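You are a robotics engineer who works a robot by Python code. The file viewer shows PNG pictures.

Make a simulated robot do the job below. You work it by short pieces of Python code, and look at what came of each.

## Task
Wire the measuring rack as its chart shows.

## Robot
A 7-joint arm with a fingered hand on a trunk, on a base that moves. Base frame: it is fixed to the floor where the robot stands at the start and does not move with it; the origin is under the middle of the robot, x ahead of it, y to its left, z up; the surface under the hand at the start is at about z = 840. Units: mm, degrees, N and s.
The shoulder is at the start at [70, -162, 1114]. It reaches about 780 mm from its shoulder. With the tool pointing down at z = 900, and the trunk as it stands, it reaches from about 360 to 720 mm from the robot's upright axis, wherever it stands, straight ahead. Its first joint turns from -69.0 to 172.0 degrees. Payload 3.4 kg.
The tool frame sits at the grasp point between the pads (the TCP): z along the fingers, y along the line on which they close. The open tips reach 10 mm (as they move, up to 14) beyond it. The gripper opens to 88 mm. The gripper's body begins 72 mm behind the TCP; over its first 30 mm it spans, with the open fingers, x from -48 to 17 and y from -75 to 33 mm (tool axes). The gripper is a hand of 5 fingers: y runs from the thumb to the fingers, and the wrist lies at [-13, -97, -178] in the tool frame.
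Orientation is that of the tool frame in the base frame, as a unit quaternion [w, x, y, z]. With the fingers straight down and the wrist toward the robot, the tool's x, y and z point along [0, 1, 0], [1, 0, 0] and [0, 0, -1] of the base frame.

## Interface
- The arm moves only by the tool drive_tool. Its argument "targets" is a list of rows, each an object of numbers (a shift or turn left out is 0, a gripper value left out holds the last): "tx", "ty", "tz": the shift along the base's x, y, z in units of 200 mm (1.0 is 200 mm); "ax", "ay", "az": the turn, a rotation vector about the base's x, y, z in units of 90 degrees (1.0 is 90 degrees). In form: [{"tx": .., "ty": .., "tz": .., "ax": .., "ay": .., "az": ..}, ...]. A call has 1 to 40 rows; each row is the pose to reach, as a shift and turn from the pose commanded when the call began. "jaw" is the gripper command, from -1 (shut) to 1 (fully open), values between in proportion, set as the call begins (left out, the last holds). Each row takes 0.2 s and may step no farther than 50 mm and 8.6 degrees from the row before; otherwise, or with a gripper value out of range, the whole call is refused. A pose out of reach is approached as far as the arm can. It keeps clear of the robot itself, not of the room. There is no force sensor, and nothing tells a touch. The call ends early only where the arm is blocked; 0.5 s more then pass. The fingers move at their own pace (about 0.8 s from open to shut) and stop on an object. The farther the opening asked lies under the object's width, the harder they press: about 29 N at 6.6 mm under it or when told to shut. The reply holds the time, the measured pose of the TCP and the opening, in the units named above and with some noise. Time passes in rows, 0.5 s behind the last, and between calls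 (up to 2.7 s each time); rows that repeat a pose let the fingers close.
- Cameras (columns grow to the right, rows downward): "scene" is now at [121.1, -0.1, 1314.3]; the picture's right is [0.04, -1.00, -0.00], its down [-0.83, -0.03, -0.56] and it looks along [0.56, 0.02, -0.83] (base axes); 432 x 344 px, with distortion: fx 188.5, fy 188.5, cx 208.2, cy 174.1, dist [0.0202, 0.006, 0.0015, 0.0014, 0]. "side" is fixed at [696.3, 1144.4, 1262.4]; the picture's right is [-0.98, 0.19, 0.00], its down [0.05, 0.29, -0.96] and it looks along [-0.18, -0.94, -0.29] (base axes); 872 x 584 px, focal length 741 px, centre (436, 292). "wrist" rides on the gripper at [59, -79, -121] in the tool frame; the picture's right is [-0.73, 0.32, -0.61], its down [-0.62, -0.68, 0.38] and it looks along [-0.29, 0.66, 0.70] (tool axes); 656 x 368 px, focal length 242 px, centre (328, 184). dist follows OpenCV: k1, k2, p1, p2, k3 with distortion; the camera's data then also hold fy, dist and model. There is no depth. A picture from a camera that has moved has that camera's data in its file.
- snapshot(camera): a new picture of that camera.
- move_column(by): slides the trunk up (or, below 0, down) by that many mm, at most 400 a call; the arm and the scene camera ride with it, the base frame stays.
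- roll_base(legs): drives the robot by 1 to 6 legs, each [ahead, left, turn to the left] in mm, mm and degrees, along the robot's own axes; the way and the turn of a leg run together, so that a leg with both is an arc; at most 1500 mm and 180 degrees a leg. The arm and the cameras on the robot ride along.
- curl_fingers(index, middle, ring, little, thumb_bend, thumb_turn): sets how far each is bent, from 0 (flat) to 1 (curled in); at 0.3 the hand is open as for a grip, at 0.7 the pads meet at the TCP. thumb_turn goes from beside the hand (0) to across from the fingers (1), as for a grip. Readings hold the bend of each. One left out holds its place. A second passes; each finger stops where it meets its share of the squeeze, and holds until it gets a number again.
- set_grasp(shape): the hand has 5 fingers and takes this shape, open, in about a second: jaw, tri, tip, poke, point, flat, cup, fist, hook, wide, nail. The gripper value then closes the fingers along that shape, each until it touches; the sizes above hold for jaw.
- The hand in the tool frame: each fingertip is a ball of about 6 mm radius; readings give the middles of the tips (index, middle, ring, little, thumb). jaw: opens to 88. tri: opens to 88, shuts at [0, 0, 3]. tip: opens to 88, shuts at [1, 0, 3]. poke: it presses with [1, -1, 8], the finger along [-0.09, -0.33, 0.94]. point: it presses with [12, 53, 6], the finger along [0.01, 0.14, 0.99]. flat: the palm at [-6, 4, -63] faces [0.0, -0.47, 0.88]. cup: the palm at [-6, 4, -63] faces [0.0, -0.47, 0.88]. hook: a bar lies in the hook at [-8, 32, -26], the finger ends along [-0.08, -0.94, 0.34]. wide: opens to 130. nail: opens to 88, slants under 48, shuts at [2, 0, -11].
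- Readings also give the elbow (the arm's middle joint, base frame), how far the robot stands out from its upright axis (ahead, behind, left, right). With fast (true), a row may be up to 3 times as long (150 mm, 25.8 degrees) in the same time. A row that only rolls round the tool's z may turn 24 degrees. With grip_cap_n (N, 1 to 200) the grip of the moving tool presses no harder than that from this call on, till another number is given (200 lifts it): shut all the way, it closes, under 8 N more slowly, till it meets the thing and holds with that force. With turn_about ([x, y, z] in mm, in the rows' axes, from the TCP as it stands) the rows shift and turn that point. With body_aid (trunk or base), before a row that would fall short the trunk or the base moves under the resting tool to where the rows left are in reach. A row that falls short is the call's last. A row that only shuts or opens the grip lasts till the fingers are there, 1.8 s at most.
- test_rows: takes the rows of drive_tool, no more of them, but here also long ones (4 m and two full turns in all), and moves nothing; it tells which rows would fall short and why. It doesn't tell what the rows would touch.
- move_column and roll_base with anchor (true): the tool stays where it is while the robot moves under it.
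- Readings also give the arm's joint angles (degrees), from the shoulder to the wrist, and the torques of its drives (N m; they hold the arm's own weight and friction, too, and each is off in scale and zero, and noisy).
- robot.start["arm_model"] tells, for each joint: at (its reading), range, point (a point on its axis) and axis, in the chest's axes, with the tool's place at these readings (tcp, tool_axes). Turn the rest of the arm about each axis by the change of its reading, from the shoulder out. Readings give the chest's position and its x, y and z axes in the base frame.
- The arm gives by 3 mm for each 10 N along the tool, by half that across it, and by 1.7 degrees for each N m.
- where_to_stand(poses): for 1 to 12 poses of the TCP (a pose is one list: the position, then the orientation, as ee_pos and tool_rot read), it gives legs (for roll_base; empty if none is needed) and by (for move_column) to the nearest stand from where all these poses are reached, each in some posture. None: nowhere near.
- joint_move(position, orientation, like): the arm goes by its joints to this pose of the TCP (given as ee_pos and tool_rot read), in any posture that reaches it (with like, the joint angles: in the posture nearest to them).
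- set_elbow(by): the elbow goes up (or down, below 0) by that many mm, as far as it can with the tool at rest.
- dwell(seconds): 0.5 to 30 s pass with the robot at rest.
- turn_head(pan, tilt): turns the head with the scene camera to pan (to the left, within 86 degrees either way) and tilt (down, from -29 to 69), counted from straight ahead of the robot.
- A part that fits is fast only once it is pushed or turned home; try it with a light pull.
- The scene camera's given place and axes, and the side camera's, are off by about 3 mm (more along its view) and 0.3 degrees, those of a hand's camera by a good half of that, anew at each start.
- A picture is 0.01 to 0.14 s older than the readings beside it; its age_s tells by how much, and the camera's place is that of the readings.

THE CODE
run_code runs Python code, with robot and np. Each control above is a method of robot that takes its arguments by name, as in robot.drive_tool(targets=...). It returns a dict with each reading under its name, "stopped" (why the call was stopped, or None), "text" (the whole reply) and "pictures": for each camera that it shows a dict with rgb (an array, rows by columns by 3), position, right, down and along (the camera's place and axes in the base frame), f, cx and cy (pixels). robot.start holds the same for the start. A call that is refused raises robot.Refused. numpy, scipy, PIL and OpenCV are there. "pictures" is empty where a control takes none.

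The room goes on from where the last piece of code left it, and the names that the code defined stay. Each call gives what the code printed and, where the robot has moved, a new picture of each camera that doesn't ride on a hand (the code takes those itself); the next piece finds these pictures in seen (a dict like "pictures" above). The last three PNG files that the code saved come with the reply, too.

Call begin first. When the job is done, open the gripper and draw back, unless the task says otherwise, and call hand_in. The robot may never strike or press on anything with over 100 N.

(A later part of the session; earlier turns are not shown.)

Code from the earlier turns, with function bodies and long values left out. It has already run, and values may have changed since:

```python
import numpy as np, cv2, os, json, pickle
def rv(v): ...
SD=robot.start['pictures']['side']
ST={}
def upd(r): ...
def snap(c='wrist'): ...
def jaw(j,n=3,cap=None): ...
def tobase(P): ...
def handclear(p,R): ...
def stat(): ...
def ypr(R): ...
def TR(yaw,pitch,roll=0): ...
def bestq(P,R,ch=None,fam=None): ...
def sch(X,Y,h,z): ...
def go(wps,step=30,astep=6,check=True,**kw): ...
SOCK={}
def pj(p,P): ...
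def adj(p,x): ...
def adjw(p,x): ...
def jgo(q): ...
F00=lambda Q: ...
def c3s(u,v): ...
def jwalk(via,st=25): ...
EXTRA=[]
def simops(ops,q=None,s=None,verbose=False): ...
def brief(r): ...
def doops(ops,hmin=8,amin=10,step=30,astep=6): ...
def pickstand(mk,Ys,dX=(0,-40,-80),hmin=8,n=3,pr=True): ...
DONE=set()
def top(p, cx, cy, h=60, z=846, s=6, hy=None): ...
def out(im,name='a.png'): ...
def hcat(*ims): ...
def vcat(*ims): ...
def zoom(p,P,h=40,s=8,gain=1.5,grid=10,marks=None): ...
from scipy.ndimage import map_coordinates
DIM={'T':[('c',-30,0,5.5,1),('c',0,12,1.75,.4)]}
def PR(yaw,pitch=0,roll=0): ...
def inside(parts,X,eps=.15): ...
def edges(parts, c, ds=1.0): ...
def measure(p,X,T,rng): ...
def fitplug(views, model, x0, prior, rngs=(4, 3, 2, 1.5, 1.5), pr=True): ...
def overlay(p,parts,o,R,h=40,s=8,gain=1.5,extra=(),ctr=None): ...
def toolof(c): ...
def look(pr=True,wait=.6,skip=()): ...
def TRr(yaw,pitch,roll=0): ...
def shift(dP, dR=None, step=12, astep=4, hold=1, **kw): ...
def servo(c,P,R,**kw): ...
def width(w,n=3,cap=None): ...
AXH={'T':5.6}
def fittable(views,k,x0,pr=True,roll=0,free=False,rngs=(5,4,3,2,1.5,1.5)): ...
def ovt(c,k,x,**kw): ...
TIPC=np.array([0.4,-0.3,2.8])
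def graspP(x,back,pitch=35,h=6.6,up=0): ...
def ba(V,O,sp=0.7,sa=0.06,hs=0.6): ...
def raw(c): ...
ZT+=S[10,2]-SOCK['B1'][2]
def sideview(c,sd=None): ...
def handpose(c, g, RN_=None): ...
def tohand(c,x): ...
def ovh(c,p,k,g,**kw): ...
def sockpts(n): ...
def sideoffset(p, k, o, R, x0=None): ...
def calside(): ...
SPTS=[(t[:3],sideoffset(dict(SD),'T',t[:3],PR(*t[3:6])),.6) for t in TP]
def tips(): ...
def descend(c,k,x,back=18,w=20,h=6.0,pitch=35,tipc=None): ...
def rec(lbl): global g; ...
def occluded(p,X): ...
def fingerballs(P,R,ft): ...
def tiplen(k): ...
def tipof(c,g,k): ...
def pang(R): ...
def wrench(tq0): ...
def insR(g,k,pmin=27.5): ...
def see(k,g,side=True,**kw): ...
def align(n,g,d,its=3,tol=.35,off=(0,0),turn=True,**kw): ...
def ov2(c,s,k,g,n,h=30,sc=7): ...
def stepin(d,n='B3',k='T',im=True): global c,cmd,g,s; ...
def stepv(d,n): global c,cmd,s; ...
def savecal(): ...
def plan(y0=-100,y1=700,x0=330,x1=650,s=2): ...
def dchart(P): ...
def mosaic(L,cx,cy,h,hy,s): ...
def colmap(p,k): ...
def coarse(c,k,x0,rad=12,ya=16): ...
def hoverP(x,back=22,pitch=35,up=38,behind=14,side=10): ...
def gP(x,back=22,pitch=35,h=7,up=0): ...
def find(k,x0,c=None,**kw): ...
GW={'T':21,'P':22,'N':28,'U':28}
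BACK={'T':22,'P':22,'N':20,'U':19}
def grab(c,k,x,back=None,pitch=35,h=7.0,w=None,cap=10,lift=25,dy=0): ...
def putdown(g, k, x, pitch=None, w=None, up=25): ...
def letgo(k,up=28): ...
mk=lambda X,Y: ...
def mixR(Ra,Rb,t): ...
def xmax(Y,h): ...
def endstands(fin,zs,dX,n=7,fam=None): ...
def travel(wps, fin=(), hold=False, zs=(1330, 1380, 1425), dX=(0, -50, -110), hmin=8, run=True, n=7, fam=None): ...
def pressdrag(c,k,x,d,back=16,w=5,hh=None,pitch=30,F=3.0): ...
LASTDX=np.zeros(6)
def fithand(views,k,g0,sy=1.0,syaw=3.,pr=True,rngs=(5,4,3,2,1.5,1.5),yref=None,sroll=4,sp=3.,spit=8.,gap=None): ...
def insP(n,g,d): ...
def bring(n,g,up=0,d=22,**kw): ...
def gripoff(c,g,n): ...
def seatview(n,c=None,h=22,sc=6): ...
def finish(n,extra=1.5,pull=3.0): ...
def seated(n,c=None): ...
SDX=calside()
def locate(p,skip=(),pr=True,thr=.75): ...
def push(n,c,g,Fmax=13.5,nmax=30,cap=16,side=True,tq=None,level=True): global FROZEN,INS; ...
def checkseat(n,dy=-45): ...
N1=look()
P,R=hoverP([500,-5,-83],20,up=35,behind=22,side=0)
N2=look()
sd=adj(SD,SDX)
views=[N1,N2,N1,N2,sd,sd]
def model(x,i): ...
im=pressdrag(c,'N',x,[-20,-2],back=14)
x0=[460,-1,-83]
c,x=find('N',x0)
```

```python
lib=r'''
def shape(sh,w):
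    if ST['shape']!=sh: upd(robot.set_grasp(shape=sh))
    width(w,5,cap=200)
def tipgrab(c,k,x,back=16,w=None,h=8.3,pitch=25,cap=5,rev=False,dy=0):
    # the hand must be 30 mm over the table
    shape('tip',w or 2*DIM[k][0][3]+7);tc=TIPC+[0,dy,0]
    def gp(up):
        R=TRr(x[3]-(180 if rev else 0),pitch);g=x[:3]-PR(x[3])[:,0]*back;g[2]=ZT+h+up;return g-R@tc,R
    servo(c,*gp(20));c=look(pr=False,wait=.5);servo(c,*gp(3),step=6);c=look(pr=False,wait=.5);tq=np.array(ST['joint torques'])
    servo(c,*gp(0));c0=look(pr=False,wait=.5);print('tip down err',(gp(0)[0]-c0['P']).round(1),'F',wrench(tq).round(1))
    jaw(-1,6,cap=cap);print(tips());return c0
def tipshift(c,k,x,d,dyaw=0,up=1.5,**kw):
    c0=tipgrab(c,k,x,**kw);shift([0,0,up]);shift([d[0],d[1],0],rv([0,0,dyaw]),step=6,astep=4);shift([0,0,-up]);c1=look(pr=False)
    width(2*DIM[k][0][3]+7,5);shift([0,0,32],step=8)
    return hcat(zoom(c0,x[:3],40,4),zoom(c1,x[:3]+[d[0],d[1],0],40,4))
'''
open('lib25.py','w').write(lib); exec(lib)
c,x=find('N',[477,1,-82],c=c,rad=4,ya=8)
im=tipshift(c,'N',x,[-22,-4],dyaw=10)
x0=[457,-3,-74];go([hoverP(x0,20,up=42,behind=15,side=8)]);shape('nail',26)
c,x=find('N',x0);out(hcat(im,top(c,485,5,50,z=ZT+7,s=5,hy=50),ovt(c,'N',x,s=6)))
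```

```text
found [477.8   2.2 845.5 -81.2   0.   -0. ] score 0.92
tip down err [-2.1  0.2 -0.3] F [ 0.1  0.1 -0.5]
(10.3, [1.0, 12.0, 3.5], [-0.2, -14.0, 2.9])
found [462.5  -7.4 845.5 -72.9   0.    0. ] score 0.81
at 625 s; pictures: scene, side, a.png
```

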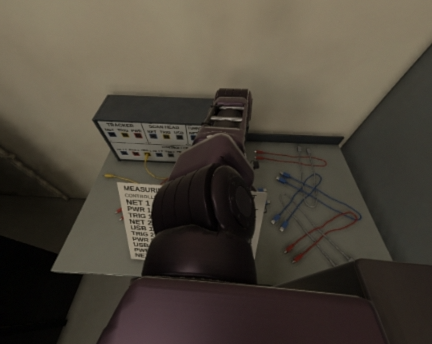

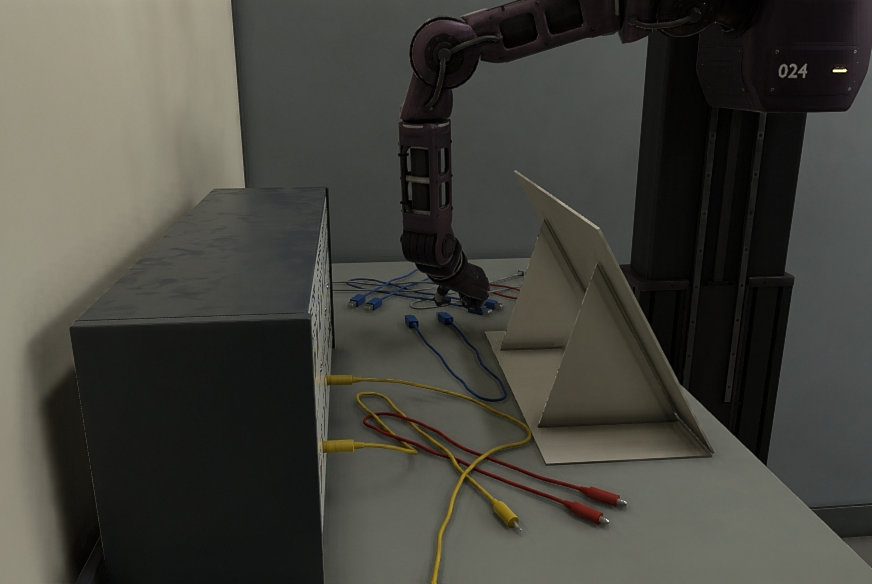

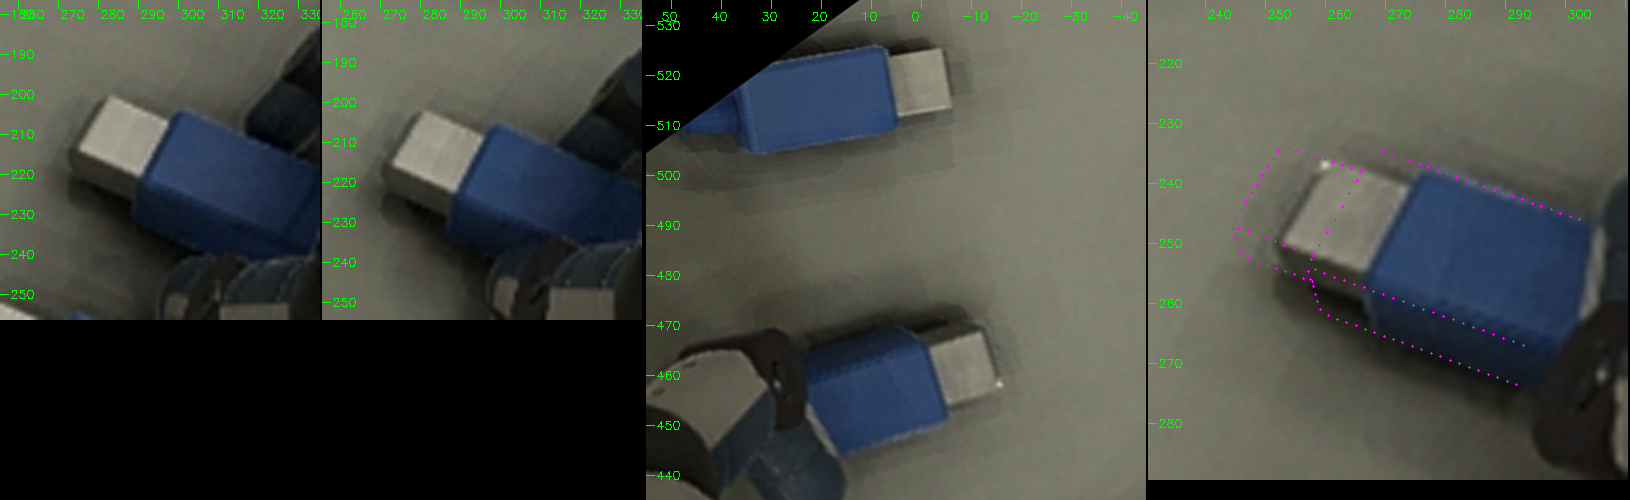

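```python
lib=r'''
def fmask(c):
    m=np.zeros(c['rgb'].shape[:2],np.uint8)
    for b,r in c.get('balls',[]):
        uv,d=pj(c,b)
        if d>r+5: cv2.circle(m,(int(uv[0]),int(uv[1])),int(r*c['f']/d*1.08+1),1,-1)
    return m.astype(np.float32)
def coarse(c,k,x0,rad=12,ya=16):
    M=colmap(c,k);FM=fmask(c);pt=DIM[k][0];L=-pt[1];w=pt[3];z=ZT+AXH[k]+(pt[4]*.4 if pt[0]=='b' else 0)
    e=w+4.5 if pt[0]=='b' else w+3.5;ys=np.linspace(-w+1.8,w-1.8,5)
    sets=[([(a,b) for a in np.linspace(-L+2,-5,7) for b in ys],.5),([(a,b) for a in(-3.5,-2) for b in ys],.5),([(a,b) for a in np.linspace(-L,0,8) for b in(-e,e)],-.5),([(a,b) for a in(2.5,4) for b in ys],-.5)]
    best=(-9,);G=np.array([(a,b) for a in np.arange(-rad,rad+.1,1.5) for b in np.arange(-rad,rad+.1,1.5)])+np.array(x0[:2])
    for yw in x0[2]+np.arange(-ya,ya+.1,4):
        R=PR(yw)[:2,:2];sc=0
        for S,wt in sets:
            P=G[:,None]+((np.array(S)+[L/2,0])@R.T-PR(x0[2])[:2,0]*L/2)[None];uv=pj(c,np.concatenate([P,np.full(P.shape[:2]+(1,),z)],-1))[0]
            v=map_coordinates(M,[uv[...,1],uv[...,0]],order=1,mode='nearest');vis=1-map_coordinates(FM,[uv[...,1],uv[...,0]],order=0,mode='nearest')
            sc=sc+wt*((v*vis).sum(1)+.5*1.0)/(vis.sum(1)+1.0)
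        i=sc.argmax()
        if sc[i]>best[0]: best=(sc[i],np.r_[G[i]+(R[:,0]-PR(x0[2])[:2,0])*L/2,yw])
    return best[1],round(float(best[0]),2)
'''
open('lib26.py','w').write(lib); exec(lib)
c,x=find('N',x0,c=c);im0=ovt(c,'N',x,s=5,h=35)
c,g,im=grab(c,'N',x,lift=20);s=sideview(c);out(hcat(im0,im,ovh(c,s,'N',g,h=25,s=7)))
```

```text
found [460.6  -1.  845.5 -72.9   0.    0. ] score 0.92
down err [-1.3  0.7 -1.4] F [-0.6  0.3  0.8]
hold [18.9 -1.7  1.3  2.3  3.2  3.2] (11.8, [2.6, 11.9, -9.9], [1.5, -14.6, -12.0])
at 635 s; pictures: scene, side, a.png
```

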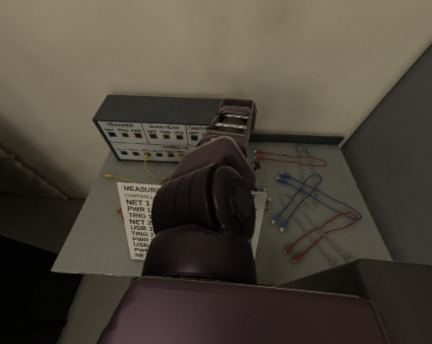

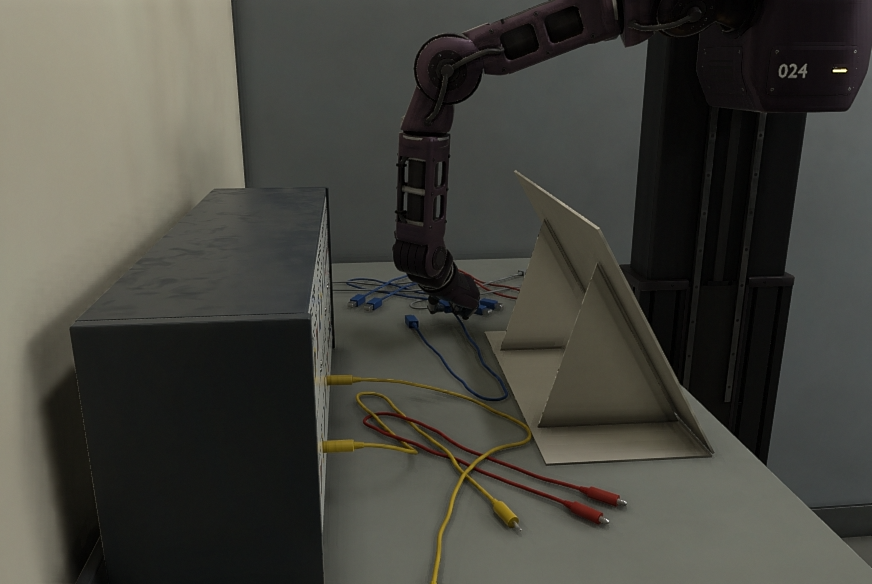

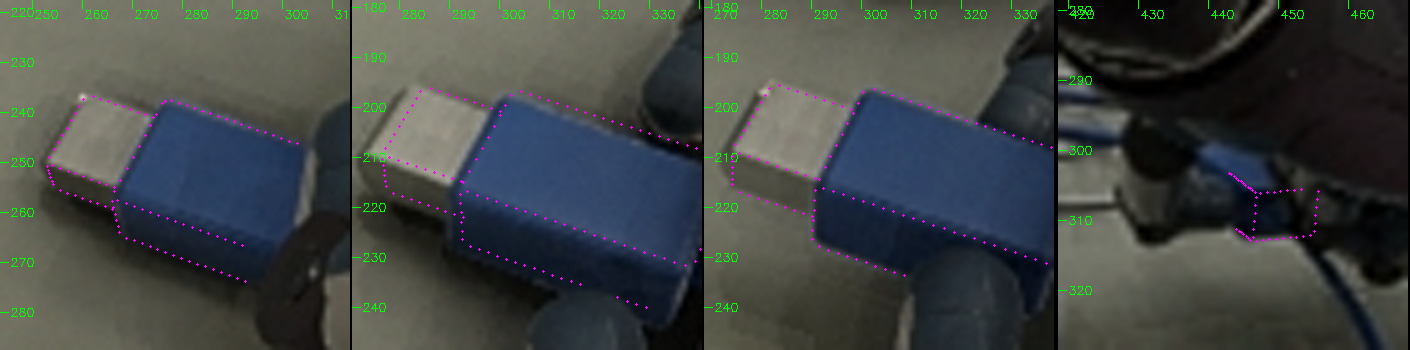

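```python
def setextra():
    EXTRA[:]=[(SOCK[n]+[-48,-9,-8],SOCK[n]+[0,9,8]) for n in DONE]
setextra()
doops([('go',([470,30,900],TR(-70,33)),([540,110,945],TR(-10,33)))],step=20,astep=5);print(tips())
travel([([560,630,950],TR(0,33))],[insP('B1',g,25),insP('B1',g,-14)],hold=True);stat();print(tips())
c,s,g=see('N',g,rngs=(5,4,3,2,1.5),sroll=4);print(g.round(1))
out(hcat(ov2(c,s,'N',g,'B1',sc=7)))
```

```text
(11.0, [2.6, 11.9, -9.9], [2.7, -14.0, -11.2])
travel C [ -45.  816.   89. 1355.] mm 15 6 arm 31 84 hand 71 ex 0 q [ -34.   70.  -68.   47.   77.  -26. -166.]
t 651.1 P [559.5 631.3 950.1] ypr [-0.4 33.3  0.1] q [-50.  88. -69.  88.  23. -29. -95.] elb [ 419.  857. 1320.] w 10.2 stand [ -46.  818.   89. 1353.] clr ('rack', 155.4)
(10.2, [3.2, 9.5, -9.8], [2.3, -13.6, -11.0])
[19.8 -0.7  1.1  1.   7.1  2.1]
at 652 s; pictures: scene, side, a.png
```

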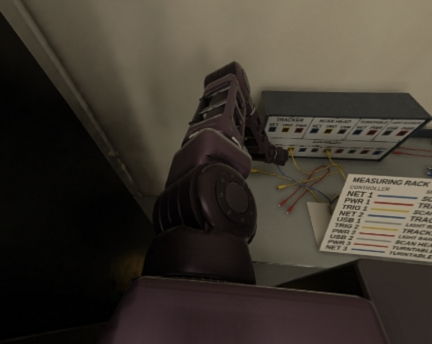

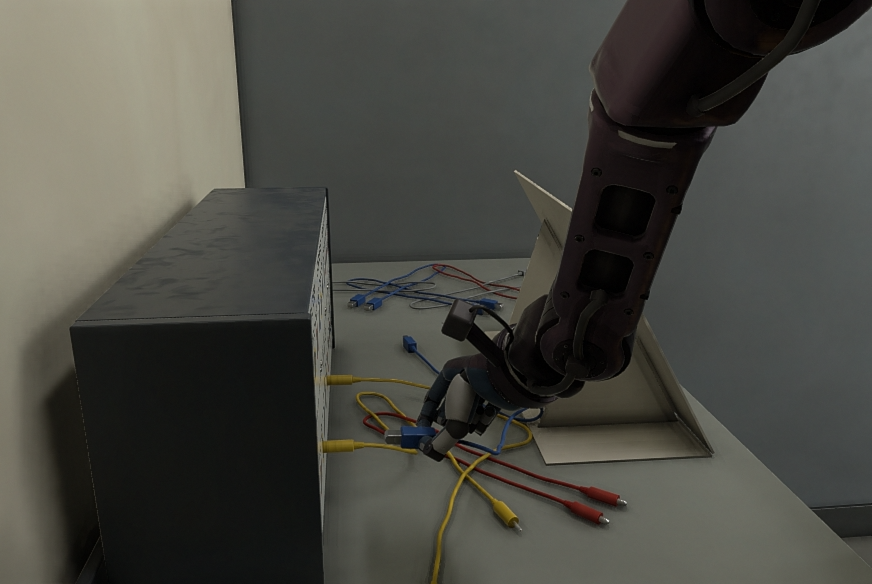

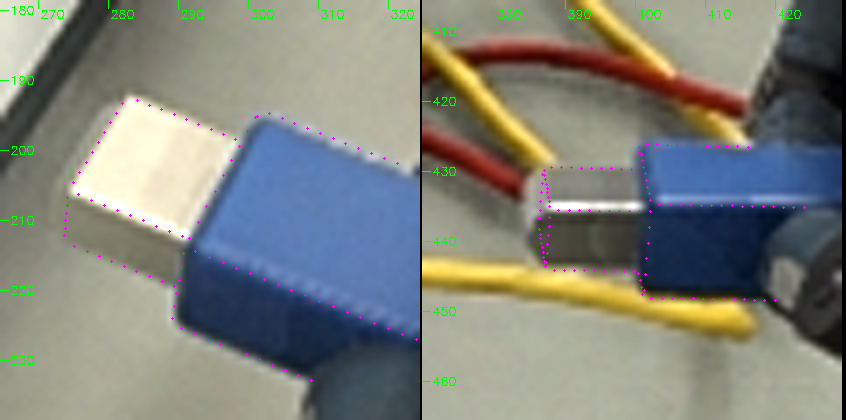

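```python
TL={'T':12.5,'N':13.5}
def tiplen(k): return TL[k]
bring('B1',g);stat()
c,s,g=see('N',g,sroll=4)
c,s,g=align('B1',g,9,its=2);c,s,g=align('B1',g,2.5,its=4,turn=False);stat()
out(ov2(c,s,'N',g,'B1',sc=8,h=35))
```

```text
Traceback (most recent call last):
  File "code84", line 4, in <module>
    bring('B1',g);stat()
    ~~~~~^^^^^^^^
Abort: no travel
at 652 s; pictures: none, as the robot has not moved
```

```python
P,R=insP('B1',g,22);fin=insP('B1',g,-16);print(P,ypr(R),fin[0])
print(endstands([(P,R),fin],(1280,1330,1380,1425),(0,-50),n=8))
for X,Y,z in [(-46,818,1353),(-46,780,1353),(-60,720,1353),(-46,818,1300),(-60,700,1300),(-40,600,1300),(0,520,1330),(-50,640,1260)]:
    print(X,Y,z,brief(simops([('acol',z),('anchor',X,Y),('go',(P,R),fin)])))
```

```text
[592.64 637.8  890.49] [-1.   28.1  -2.21] [630.64 637.8  890.49]
[(np.float64(18.149491211651103), -45, 817, 1380), (np.float64(12.239491211651101), -105, 782, 1280), (np.float64(11.80615787831777), -65, 712, 1330), (np.float64(10.70615787831777), -65, 747, 1280), (np.float64(9.672824544984437), -55, 782, 1330), (np.float64(9.006157878317769), 15, 502, 1330), (np.float64(7.372824544984437), -115, 712, 1280), (np.float64(6.882824544984434), -65, 747, 1380)]
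-46 818 1353 {'ok': False, 'mm': 1, 'arm': 81, 'hand': 15, 'leg': 57, 'q': array([ -26.,   73.,  -86.,   49.,   90.,  -18., -171.]), 'me': 1, 's': array([ -46.,  818.,   89., 1353.])}
-46 780 1353 {'ok': False, 'mm': 1, 'arm': 78, 'hand': 13, 'leg': 46, 'q': array([ -23.,   76.,  -81.,   52.,   86.,  -25., -171.]), 'me': 1, 's': array([ -46.,  780.,   89., 1353.])}
-60 720 1353 {'ok': False, 'mm': 1, 'arm': 83, 'hand': 17, 'leg': 50, 'q': array([   4.,   78., -106.,   54.,   90.,  -29., -171.]), 'me': 1, 's': array([ -60.,  720.,   89., 1353.])}
-46 818 1300 {'ok': True, 'mm': 8, 'arm': 77, 'hand': 12, 'leg': 57, 'q': array([ -49.,   83.,  -64.,   62.,   81.,  -17., -164.]), 'me': 8, 's': array([ -46.,  818.,   89., 1300.])}
-60 700 1300 {'ok': False, 'mm': 1, 'arm': 78, 'hand': 13, 'leg': 48, 'q': array([ -54.,   88.,  -38.,   66.,   82.,  -37., -171.]), 'me': 1, 's': array([ -60.,  700.,   89., 1300.])}
-40 600 1300 {'ok': True, 'mm': 1, 'arm': 77, 'hand': 12, 'leg': 34, 'q': array([ -53.,   86.,  -14.,   71.,   70.,  -60., -171.]), 'me': 1, 's': array([ -40.,  600.,   89., 1300.])}
0 520 1330 {'ok': True, 'mm': 1, 'arm': 77, 'hand': 12, 'leg': 16, 'q': array([  -7.,   77.,  -42.,   69.,   60.,  -77., -169.]), 'me': 3, 's': array([   0.,  520.,   89., 1330.])}
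-50 640 1260 {'ok': True, 'mm': 1, 'arm': 77, 'hand': 12, 'leg': 39, 'q': array([ -64.,  105.,  -38.,   77.,   96.,  -32., -169.]), 'me': 2, 's': array([ -50.,  640.,   89., 1260.])}
at 652 s; pictures: none, as the robot has not moved
```

```python
L=[]
for X,Y in [(-46,818),(-40,834),(-70,830),(-55,790)]:
  for z in (1230,1260,1290):
    ops=[('acol',z),('anchor',X,Y),('go',(P,R))];r=simops(ops+[('go',fin)])
    if r['ok']: L.append((min(r['mm'],abs(r['q'][5])),ops,brief(r)))
L.sort(key=lambda a:-a[0]);print(L[0][2]);doops(L[0][1],step=15);stat()
c,s,g=see('N',g,sroll=4)
c,s,g=align('B1',g,9,its=2);c,s,g=align('B1',g,2.5,its=4,turn=False);stat()
out(ov2(c,s,'N',g,'B1',sc=8,h=35))
```

```text
{'ok': True, 'mm': 11, 'arm': 77, 'hand': 12, 'leg': 57, 'q': array([ -47.,   84.,  -72.,   64.,   75.,  -13., -154.]), 'me': 18, 's': array([ -40.,  834.,   89., 1290.])}
t 656.8 P [591.8 636.1 890.9] ypr [-0.8 28.4 -2.1] q [ -49.   87.  -71.   77.   40.  -17. -116.] elb [ 424.  872. 1256.] w 10.3 stand [ -40.  835.   89. 1293.] clr ('rack', 113.1)
B1 tip [-9.6 -1.7 -1.1] ang [ 1.2  1.8 -0.4] g [19.8 -2.7 -0.   4.3  7.8  1.2] loc 4 cam gap 44.2
B1 tip [-2.4  0.1  1.2] ang [ 2.   2.6 -0.9] g [19.7 -2.   0.9  5.1  8.6  0.5] loc 2 cam gap 37.5
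t 665.3 P [612.3 638.4 890.7] ypr [-3.  29.3 -1.9] q [ -46.   85.  -73.   71.   60.  -14. -135.] elb [ 424.  864. 1251.] w 10.3 stand [ -40.  835.   89. 1293.] clr ('rack', 94.1)
at 665 s; pictures: scene, side, a.png
```

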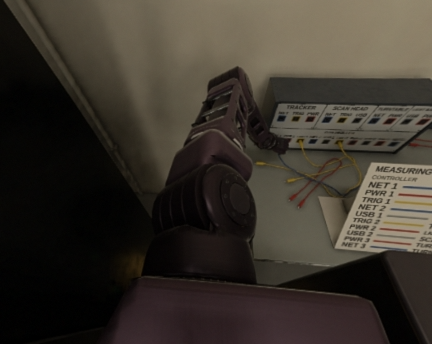

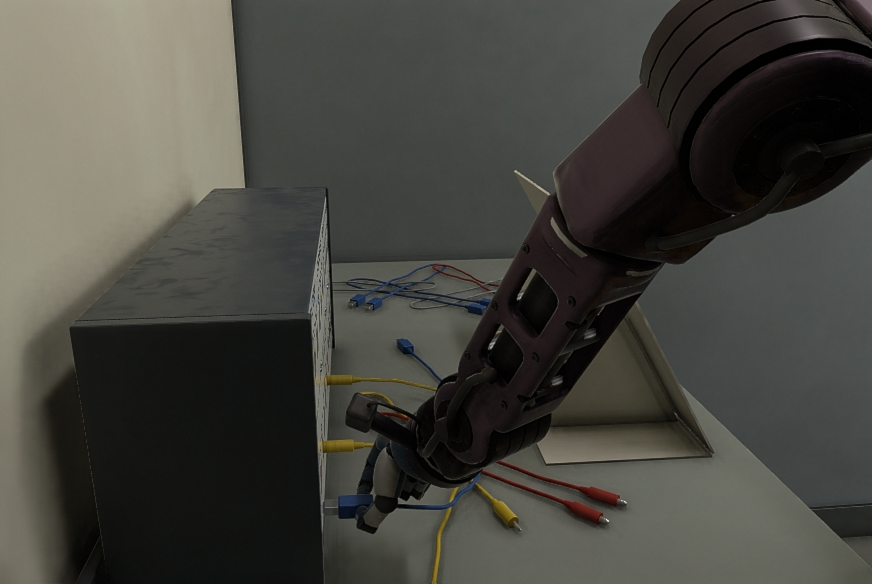

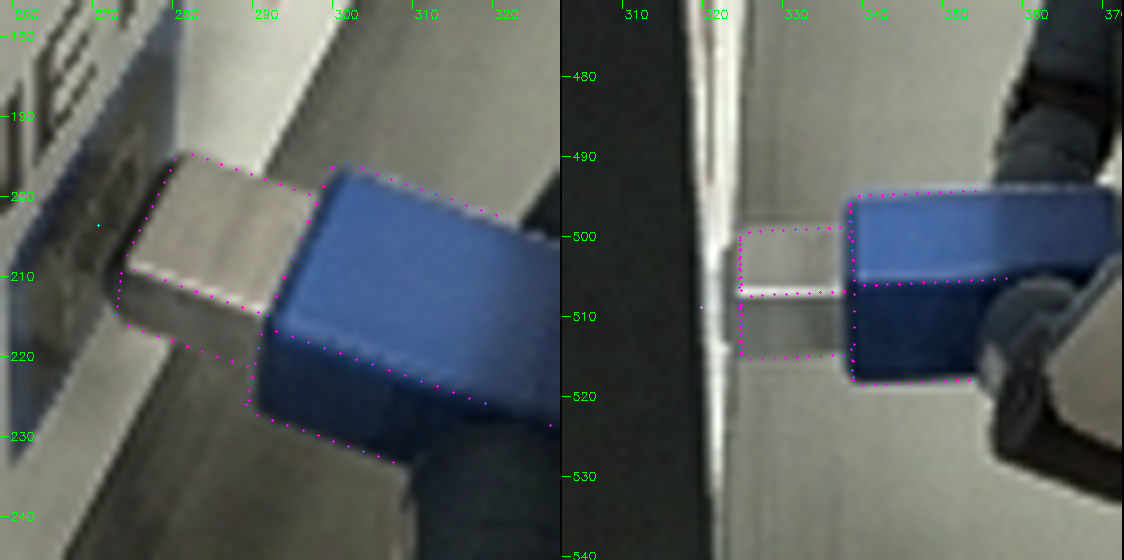

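```python
shift([0,0,-.8]);c,s,g=see('N',g);print((tipof(c,g,'N')-SOCK['B1']).round(1))
c,s,g,res=push('B1',c,g)
out(hcat(ov2(c,s,'N',g,'B1',sc=6),seatview('B1',c)))
```

```text
[-2.3 -0.1  0.3]
-2.3(0,0,0) 0.6(0,-0,0) 1.3(-0,1,1) 2.4(1,0,1) 3.0(2,1,1) 3.9(3,0,1) 4.0(2,2,2) 3.9(4,0,-0) 6.0(4,1,1) 6.8(5,1,1) 8.0(7,-0,0) 8.5(9,-0,-0) 8.1(9,1,1) 9.5(11,1,1) 11.6(12,-1,-0) 13.6(8,2,2) 12.7(11,1,1) 12.3(14,-1,1) 13.4(15,-1,0)
push: force F [15.  -1.3  0.4] ang [-0.2  1.1  0.9] g [14.5 -0.9 -0.3  3.   7.   2.5] gap 16.4 fingers -16.1
at 687 s; pictures: scene, side, a.png
```

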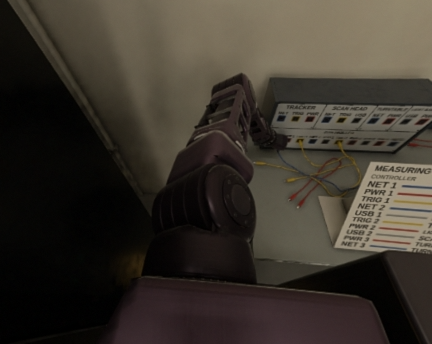

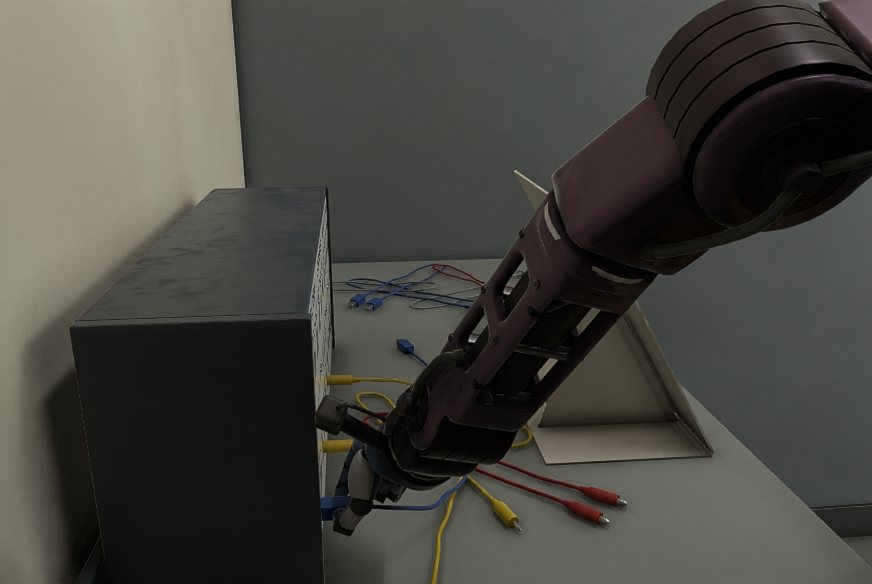

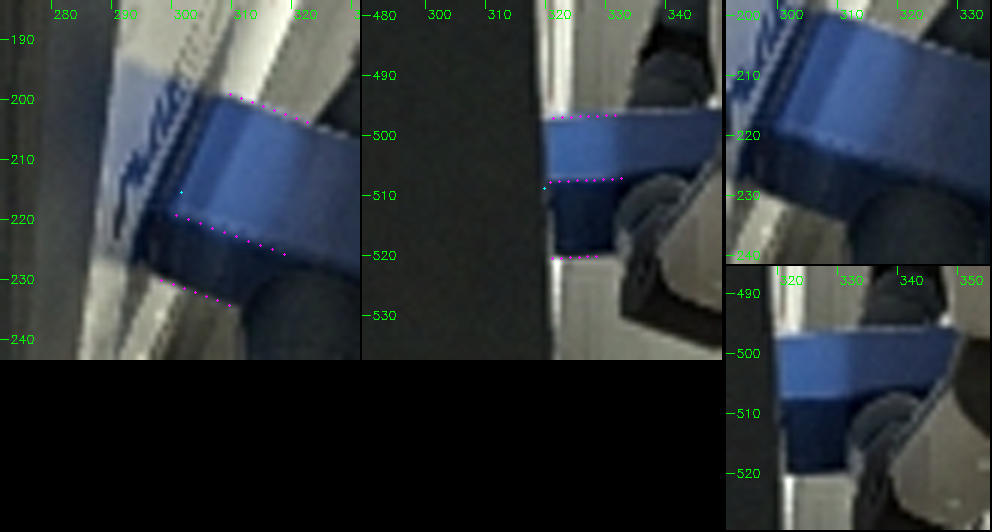

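```python
im=finish('B1',extra=0);setextra()
doops([('go',([595,640,945],TR(0,30)))]);stat()
travel([([575,600,950],TR(28,30))],zs=(1330,1380));LASTDX[:]=0;stat()
out(hcat(im,seated('B1')))
```

```text
pressed 15.0 pulled -3.9 after 2
t 696.8 P [593.  640.2 946.6] ypr [ 0.1 30.   0.2] q [-46.  95. -84.  88.   2. -17. -73.] elb [ 428.  900. 1291.] w 28.6 stand [ -41.  834.   89. 1293.] clr ('rack', 117.6)
travel D [ -65.  745.   89. 1380.] mm 22 22 arm 116 116 hand 52 ex 0 q [-28.  82. -94.  78.  -7. -36. -90.]
t 705.3 P [574.8 599.1 950.4] ypr [28.  29.9  0.2] q [-25.  83. -97.  79.  -8. -37. -88.] elb [ 395.  779. 1320.] w 28.6 stand [ -66.  744.   89. 1377.] clr ('chart', 113.8)
B1 seated [-0.  -0.   0.1  0.4  1.9  0.1]
at 706 s; pictures: scene, side, a.png
```

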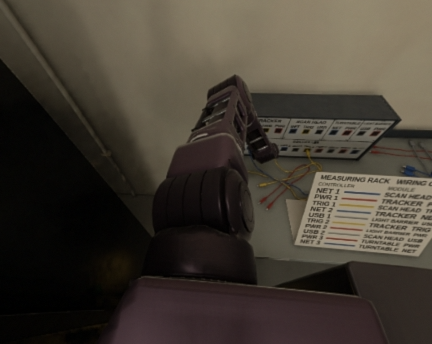

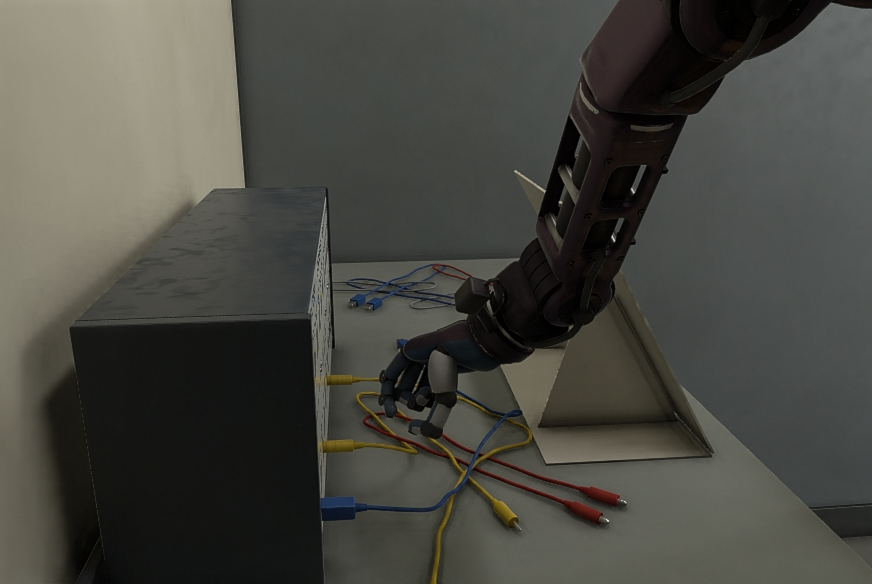

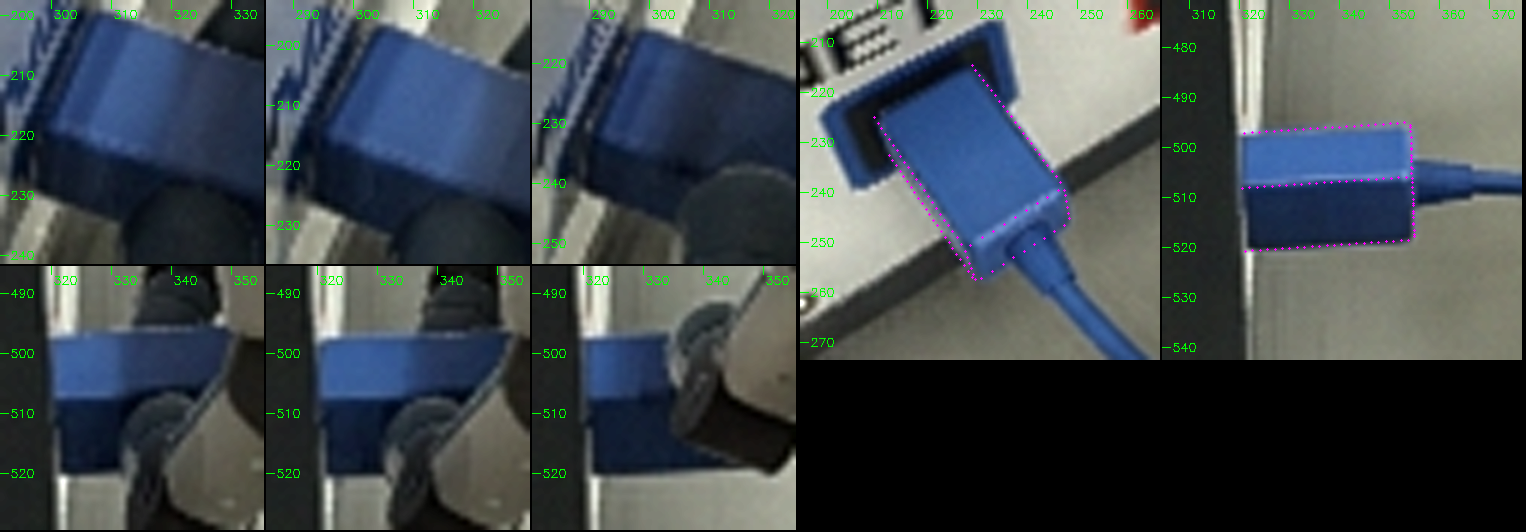

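```python
SPTS.append((SOCK['B1'].copy(),sideoffset(snap('side'),'N',SOCK['B1'],PR(0)),.4));SDX=calside();savecal()
for x_ in [[440,670,120],[420,700,120],[400,690,125],[390,720,130],[370,700,134],[430,660,134],[400,660,134]]:
    P,R=gP(x_,22);L=endstands([(P,R)],(1280,1330,1380,1425),(0,-50,-110,-170),n=1)
    print(x_,handclear(tobase(P),R)['chart'],L and (np.round(L[0]),bestq(P,R,sch(L[0][1],L[0][2],90,L[0][3]),fam=F00)))
out(plan(350,700,330,650,2))
```

```text
side [-0.6   1.68 -1.9  -0.12  0.17  0.02] res [[0.2, -0.2], [-0.1, -0.1], [0.1, 0.1], [-0.1, 0.2], [0.1, -0.1], [0.0, -0.1]]
[440, 670, 120] 70.9 (array([  19.,   25.,  484., 1280.]), (22.1, array([ -26.83,   84.59,  -70.01,  106.39,  -59.8 ,  -64.58, -149.87])))
[420, 700, 120] 84.7 (array([  20.,  -65.,  724., 1380.]), (19.9, array([ -40.29,   42.24,  -53.64,   25.48, -107.64,  -67.09,  -99.65])))
[400, 690, 125] 78.5 (array([  16.,   25.,  470., 1330.]), (19.1, array([  20.17,   73.75, -117.42,   99.5 ,  -54.7 ,  -67.14, -152.07])))
[390, 720, 130] 99.2 (array([  25.,  -55.,  641., 1380.]), (25.5, array([ -29.35,   60.59,  -73.95,   59.31,  -88.32,  -64.  , -124.37])))
[370, 700, 134] 86.5 (array([  19.,   25.,  482., 1380.]), (21.0, array([  20.64,   63.14, -122.6 ,   86.62,  -58.96,  -66.98, -148.85])))
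[430, 660, 134] 74.3 (array([  25.,   25.,  477., 1330.]), (27.4, array([  -3.86,   76.79,  -94.67,   89.37,  -73.77,  -60.18, -143.36])))
[400, 660, 134] 65.8 (array([  18.,   25.,  477., 1330.]), (20.2, array([   8.61,   75.19, -110.18,   94.74,  -68.15,  -65.56, -148.73])))
at 706 s; pictures: a.png
```

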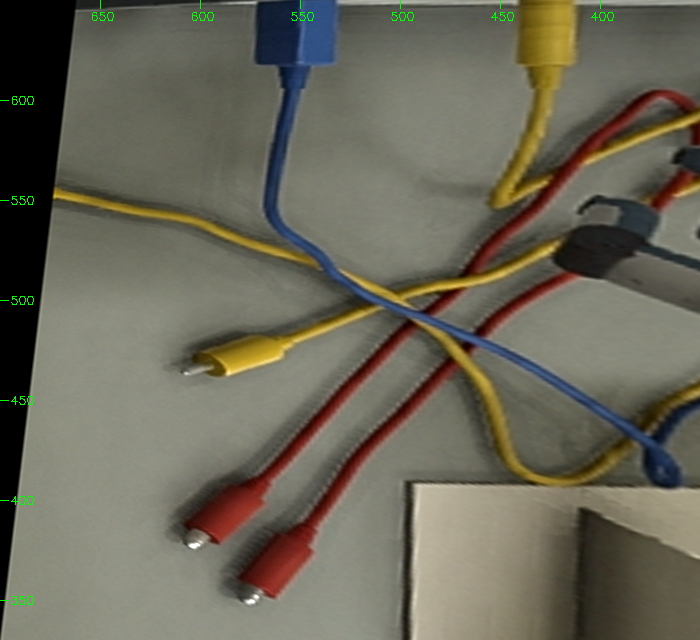

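```python
Pv=np.array([350,635,895.]);Rv=TR(-46,0)
Pg=np.array([396,585,850.])
travel([([470,640,960],TR(-20,10)),(Pv,Rv)],[(Pg+[0,0,30],Rv),(Pg,Rv),(Pg+[45,60,0],Rv)],zs=(1300,1340,1380),dX=(0,-50,-100));stat()
c=look();s=sideview(c);views=[c,c,s,s]
def model(x,i):
    parts=[('c',-x[0],0,x[1],1),('c',0,x[2],x[3],.5)];j=i%2;o=np.r_[x[4+3*j:6+3*j],ZT+x[1]-.15]
    return parts,o,PR(x[6+3*j]),(adjw(c,np.r_[x[10:13],0,0,0]) if i<2 else dict(s))
DIM['P']=[('c',-31,0,6.2,1),('c',0,9,2.75,.5)];AXH['P']=6.1
a,_=coarse(s,'P',[383,599,134],6,8);b,_=coarse(s,'P',[357,572,138],6,8)
x=fitplug(views,model,np.r_[31,6.2,9,2.75,a,b,0,0,0],lambda x:x[10:]/.4,rngs=(4,3,2,1.5,1.5));print(x.round(2))
out(hcat(*[overlay(model(x,i)[3],*model(x,i)[:3],h=32,s=7,gain=1.8) for i in range(4)]))
```

```text
travel C [   5.  510.   89. 1340.] mm 8 15 arm 114 102 hand 54 ex 0 q [  -6.   76.  -49.   78.  110.  -66. -156.]
t 720.4 P [350.9 633.3 894.8] ypr [-46.    0.4  -0.2] q [ -10.   86.  -52.  107.  105.  -52. -134.] elb [ 469.  589. 1296.] w 28.6 stand [   4.  509.   90. 1342.] clr ('chart', 135.5)
loc [] [0. 0. 0. 0. 0. 0.]
fit n [100, 101, 111, 113] med 0.11
[ 29.45   5.51   9.29   0.   384.48 602.49 131.08 357.58 575.45 139.67   1.14   0.53  -1.39]
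at 721 s; pictures: scene, side, a.png
```

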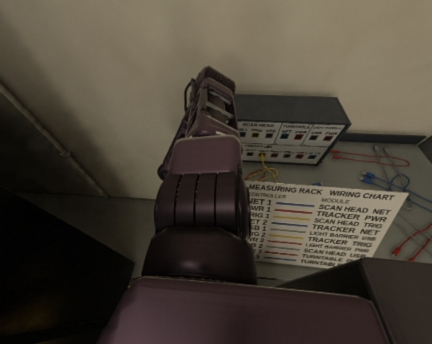

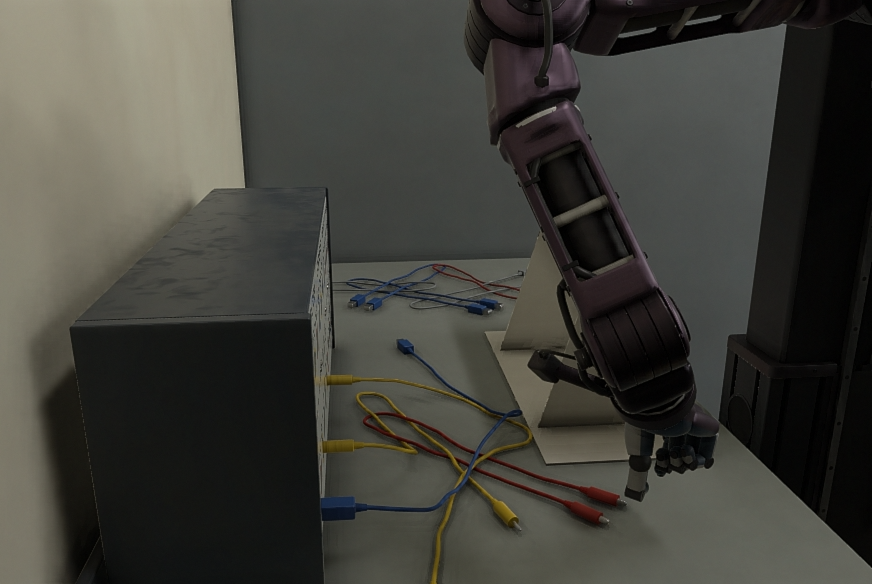

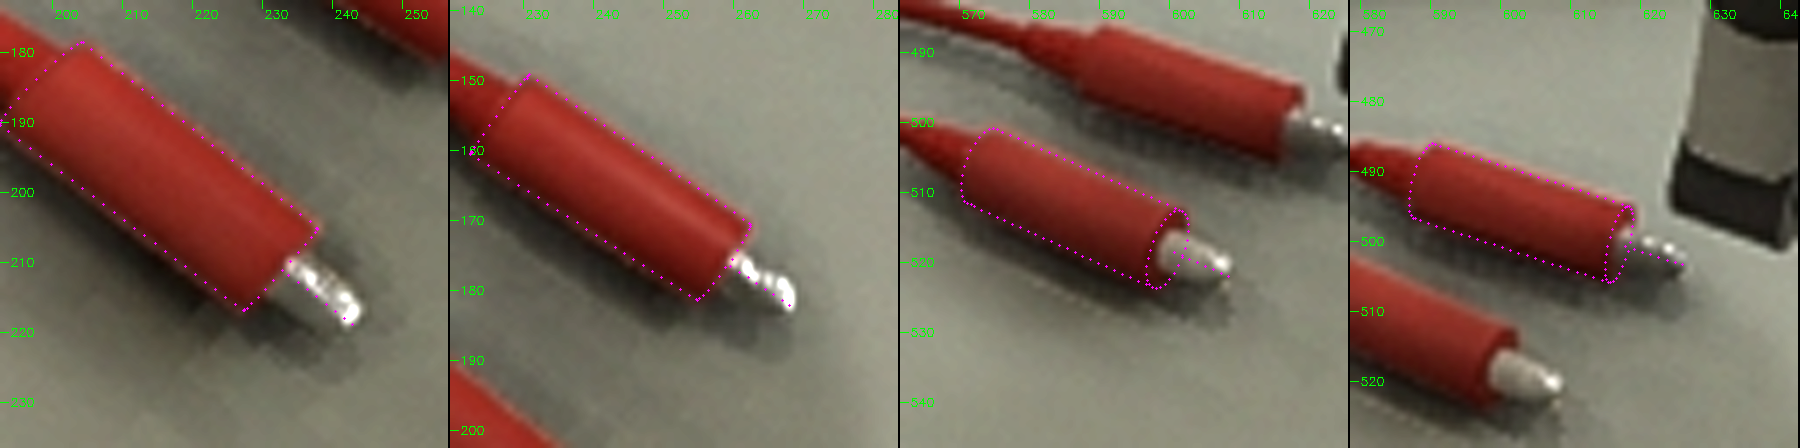

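```python
DIM['P']=[('c',-29.6,0,5.6,1),('c',0,7.5,2.75,.4)];AXH['P']=5.5;TL['P']=9.5;GW['P']=21;savecal()
x=fittable(c,'P',[384.5,602.5,131])
im=tipshift(c,'P',x,[45,62],rev=True,pitch=0,back=15,h=8.0,cap=6)
s=adj(snap('side'),SDX);x0,sc=coarse(s,'P',[430,664,131],20,24);print(x0,sc)
out(hcat(im,plan(500,700,330,560,2)))
```

```text
fit n [92] med 0.09
plug [382.9 601.6 844.8 131.    0.    0. ]
tip down err [-1.6 -0.5  1. ] F [-0.4  0.3 -1.8]
(6.4, [0.5, 9.2, 3.1], [0.2, -11.4, 4.0])
[433.53 665.27 119.  ] 0.77
at 740 s; pictures: scene, side, a.png
```

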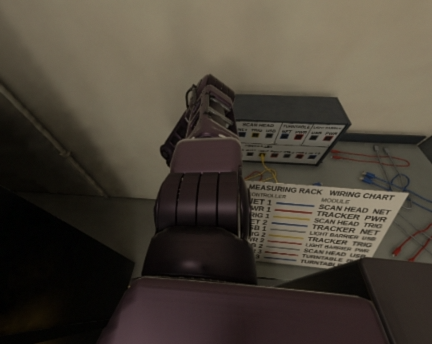

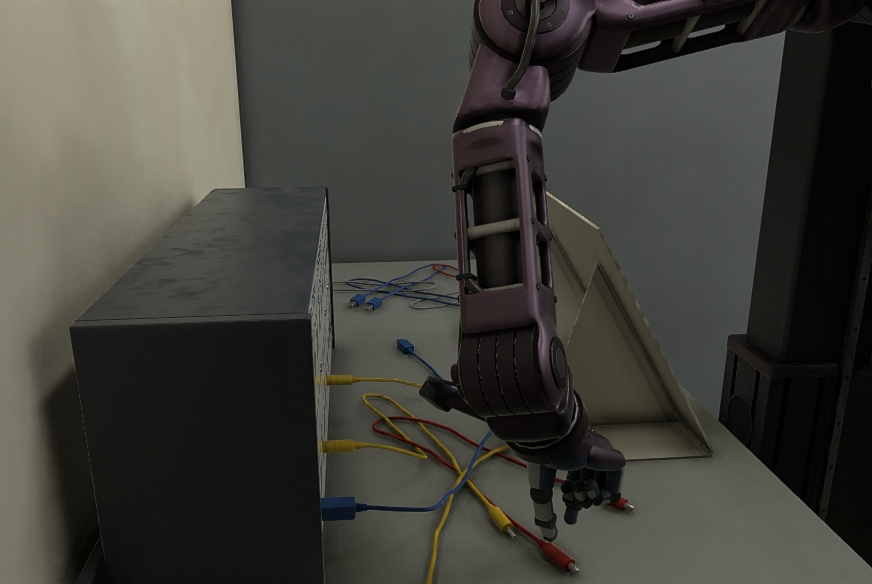

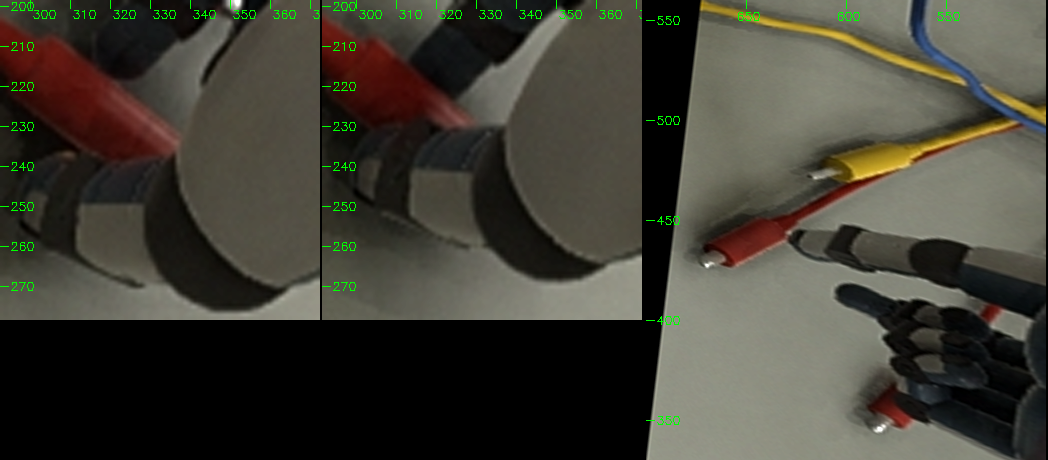

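```python
x0=[433.5,665,120]
doops([('go',([470,680,940],TR(-30,10)))]);shape('nail',21)
travel([([500,690,940],TR(70,30)),hoverP(x0)],[gP(x0)],zs=(1300,1340,1380));stat()
c,x=find('P',x0)
c,g,im=grab(c,'P',x,pitch=34);out(im)
```

```text
travel B [  25.  479.   90. 1380.] mm 1 19 arm 21 21 hand 34 ex 30 q [  -7.   67.  -89.   82.  -61.  -61. -144.]
t 755.6 P [458.7 644.8 873.9] ypr [120.1  34.9   0.3] q [ -11.   74.  -86.   89.  -62.  -62. -144.] elb [ 470.  530. 1271.] w 20.7 stand [  25.  481.   90. 1382.] clr ('chart', 28.5)
found [433.4 668.  844.8 115.5  -0.    0. ] score 0.93
down err [-0.7 -0.5 -0.7] F [ 0.1 -0.6 -0.9]
hold [17.7 -2.6  1.9 -0.2  2.3 -0.2] (5.9, [3.3, 6.8, -10.1], [2.3, -12.7, -10.9])
at 767 s; pictures: scene, side, a.png
```

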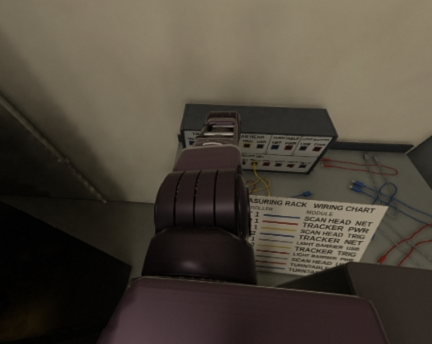

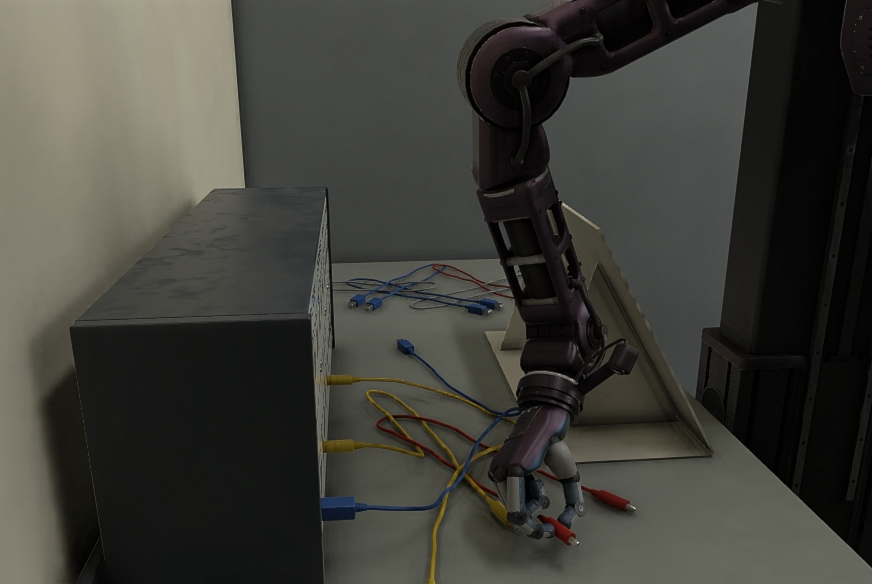

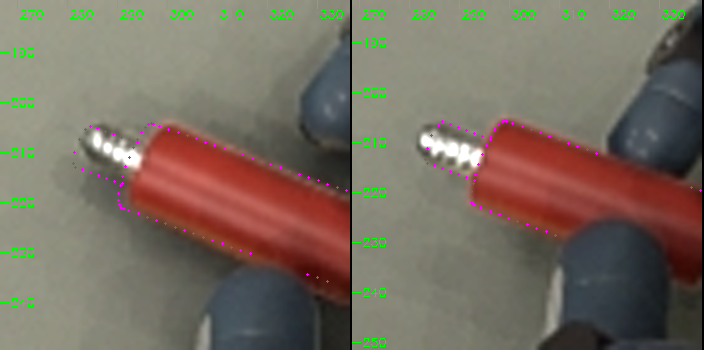

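```python
doops([('go',([470,665,900],TR(110,34)),([540,660,945],TR(75,33)))],step=20,astep=5)
bring('B2',g,up=45,zs=(1290,1330,1380));stat()
c,s,g=see('P',g,rngs=(5,4,3,2,1.5))
c,s,g=align('B2',g,9,its=2);c,s,g=align('B2',g,2.5,its=4,turn=False);stat()
out(ov2(c,s,'P',g,'B2',sc=8,h=30))
```

```text
Traceback (most recent call last):
  File "code93", line 3, in <module>
    bring('B2',g,up=45,zs=(1290,1330,1380));stat()
    ~~~~~^^^^^^^^^^^^^^^^^^^^^^^^^^^^^^^^^^
Abort: no travel
at 770 s; pictures: scene, side
```

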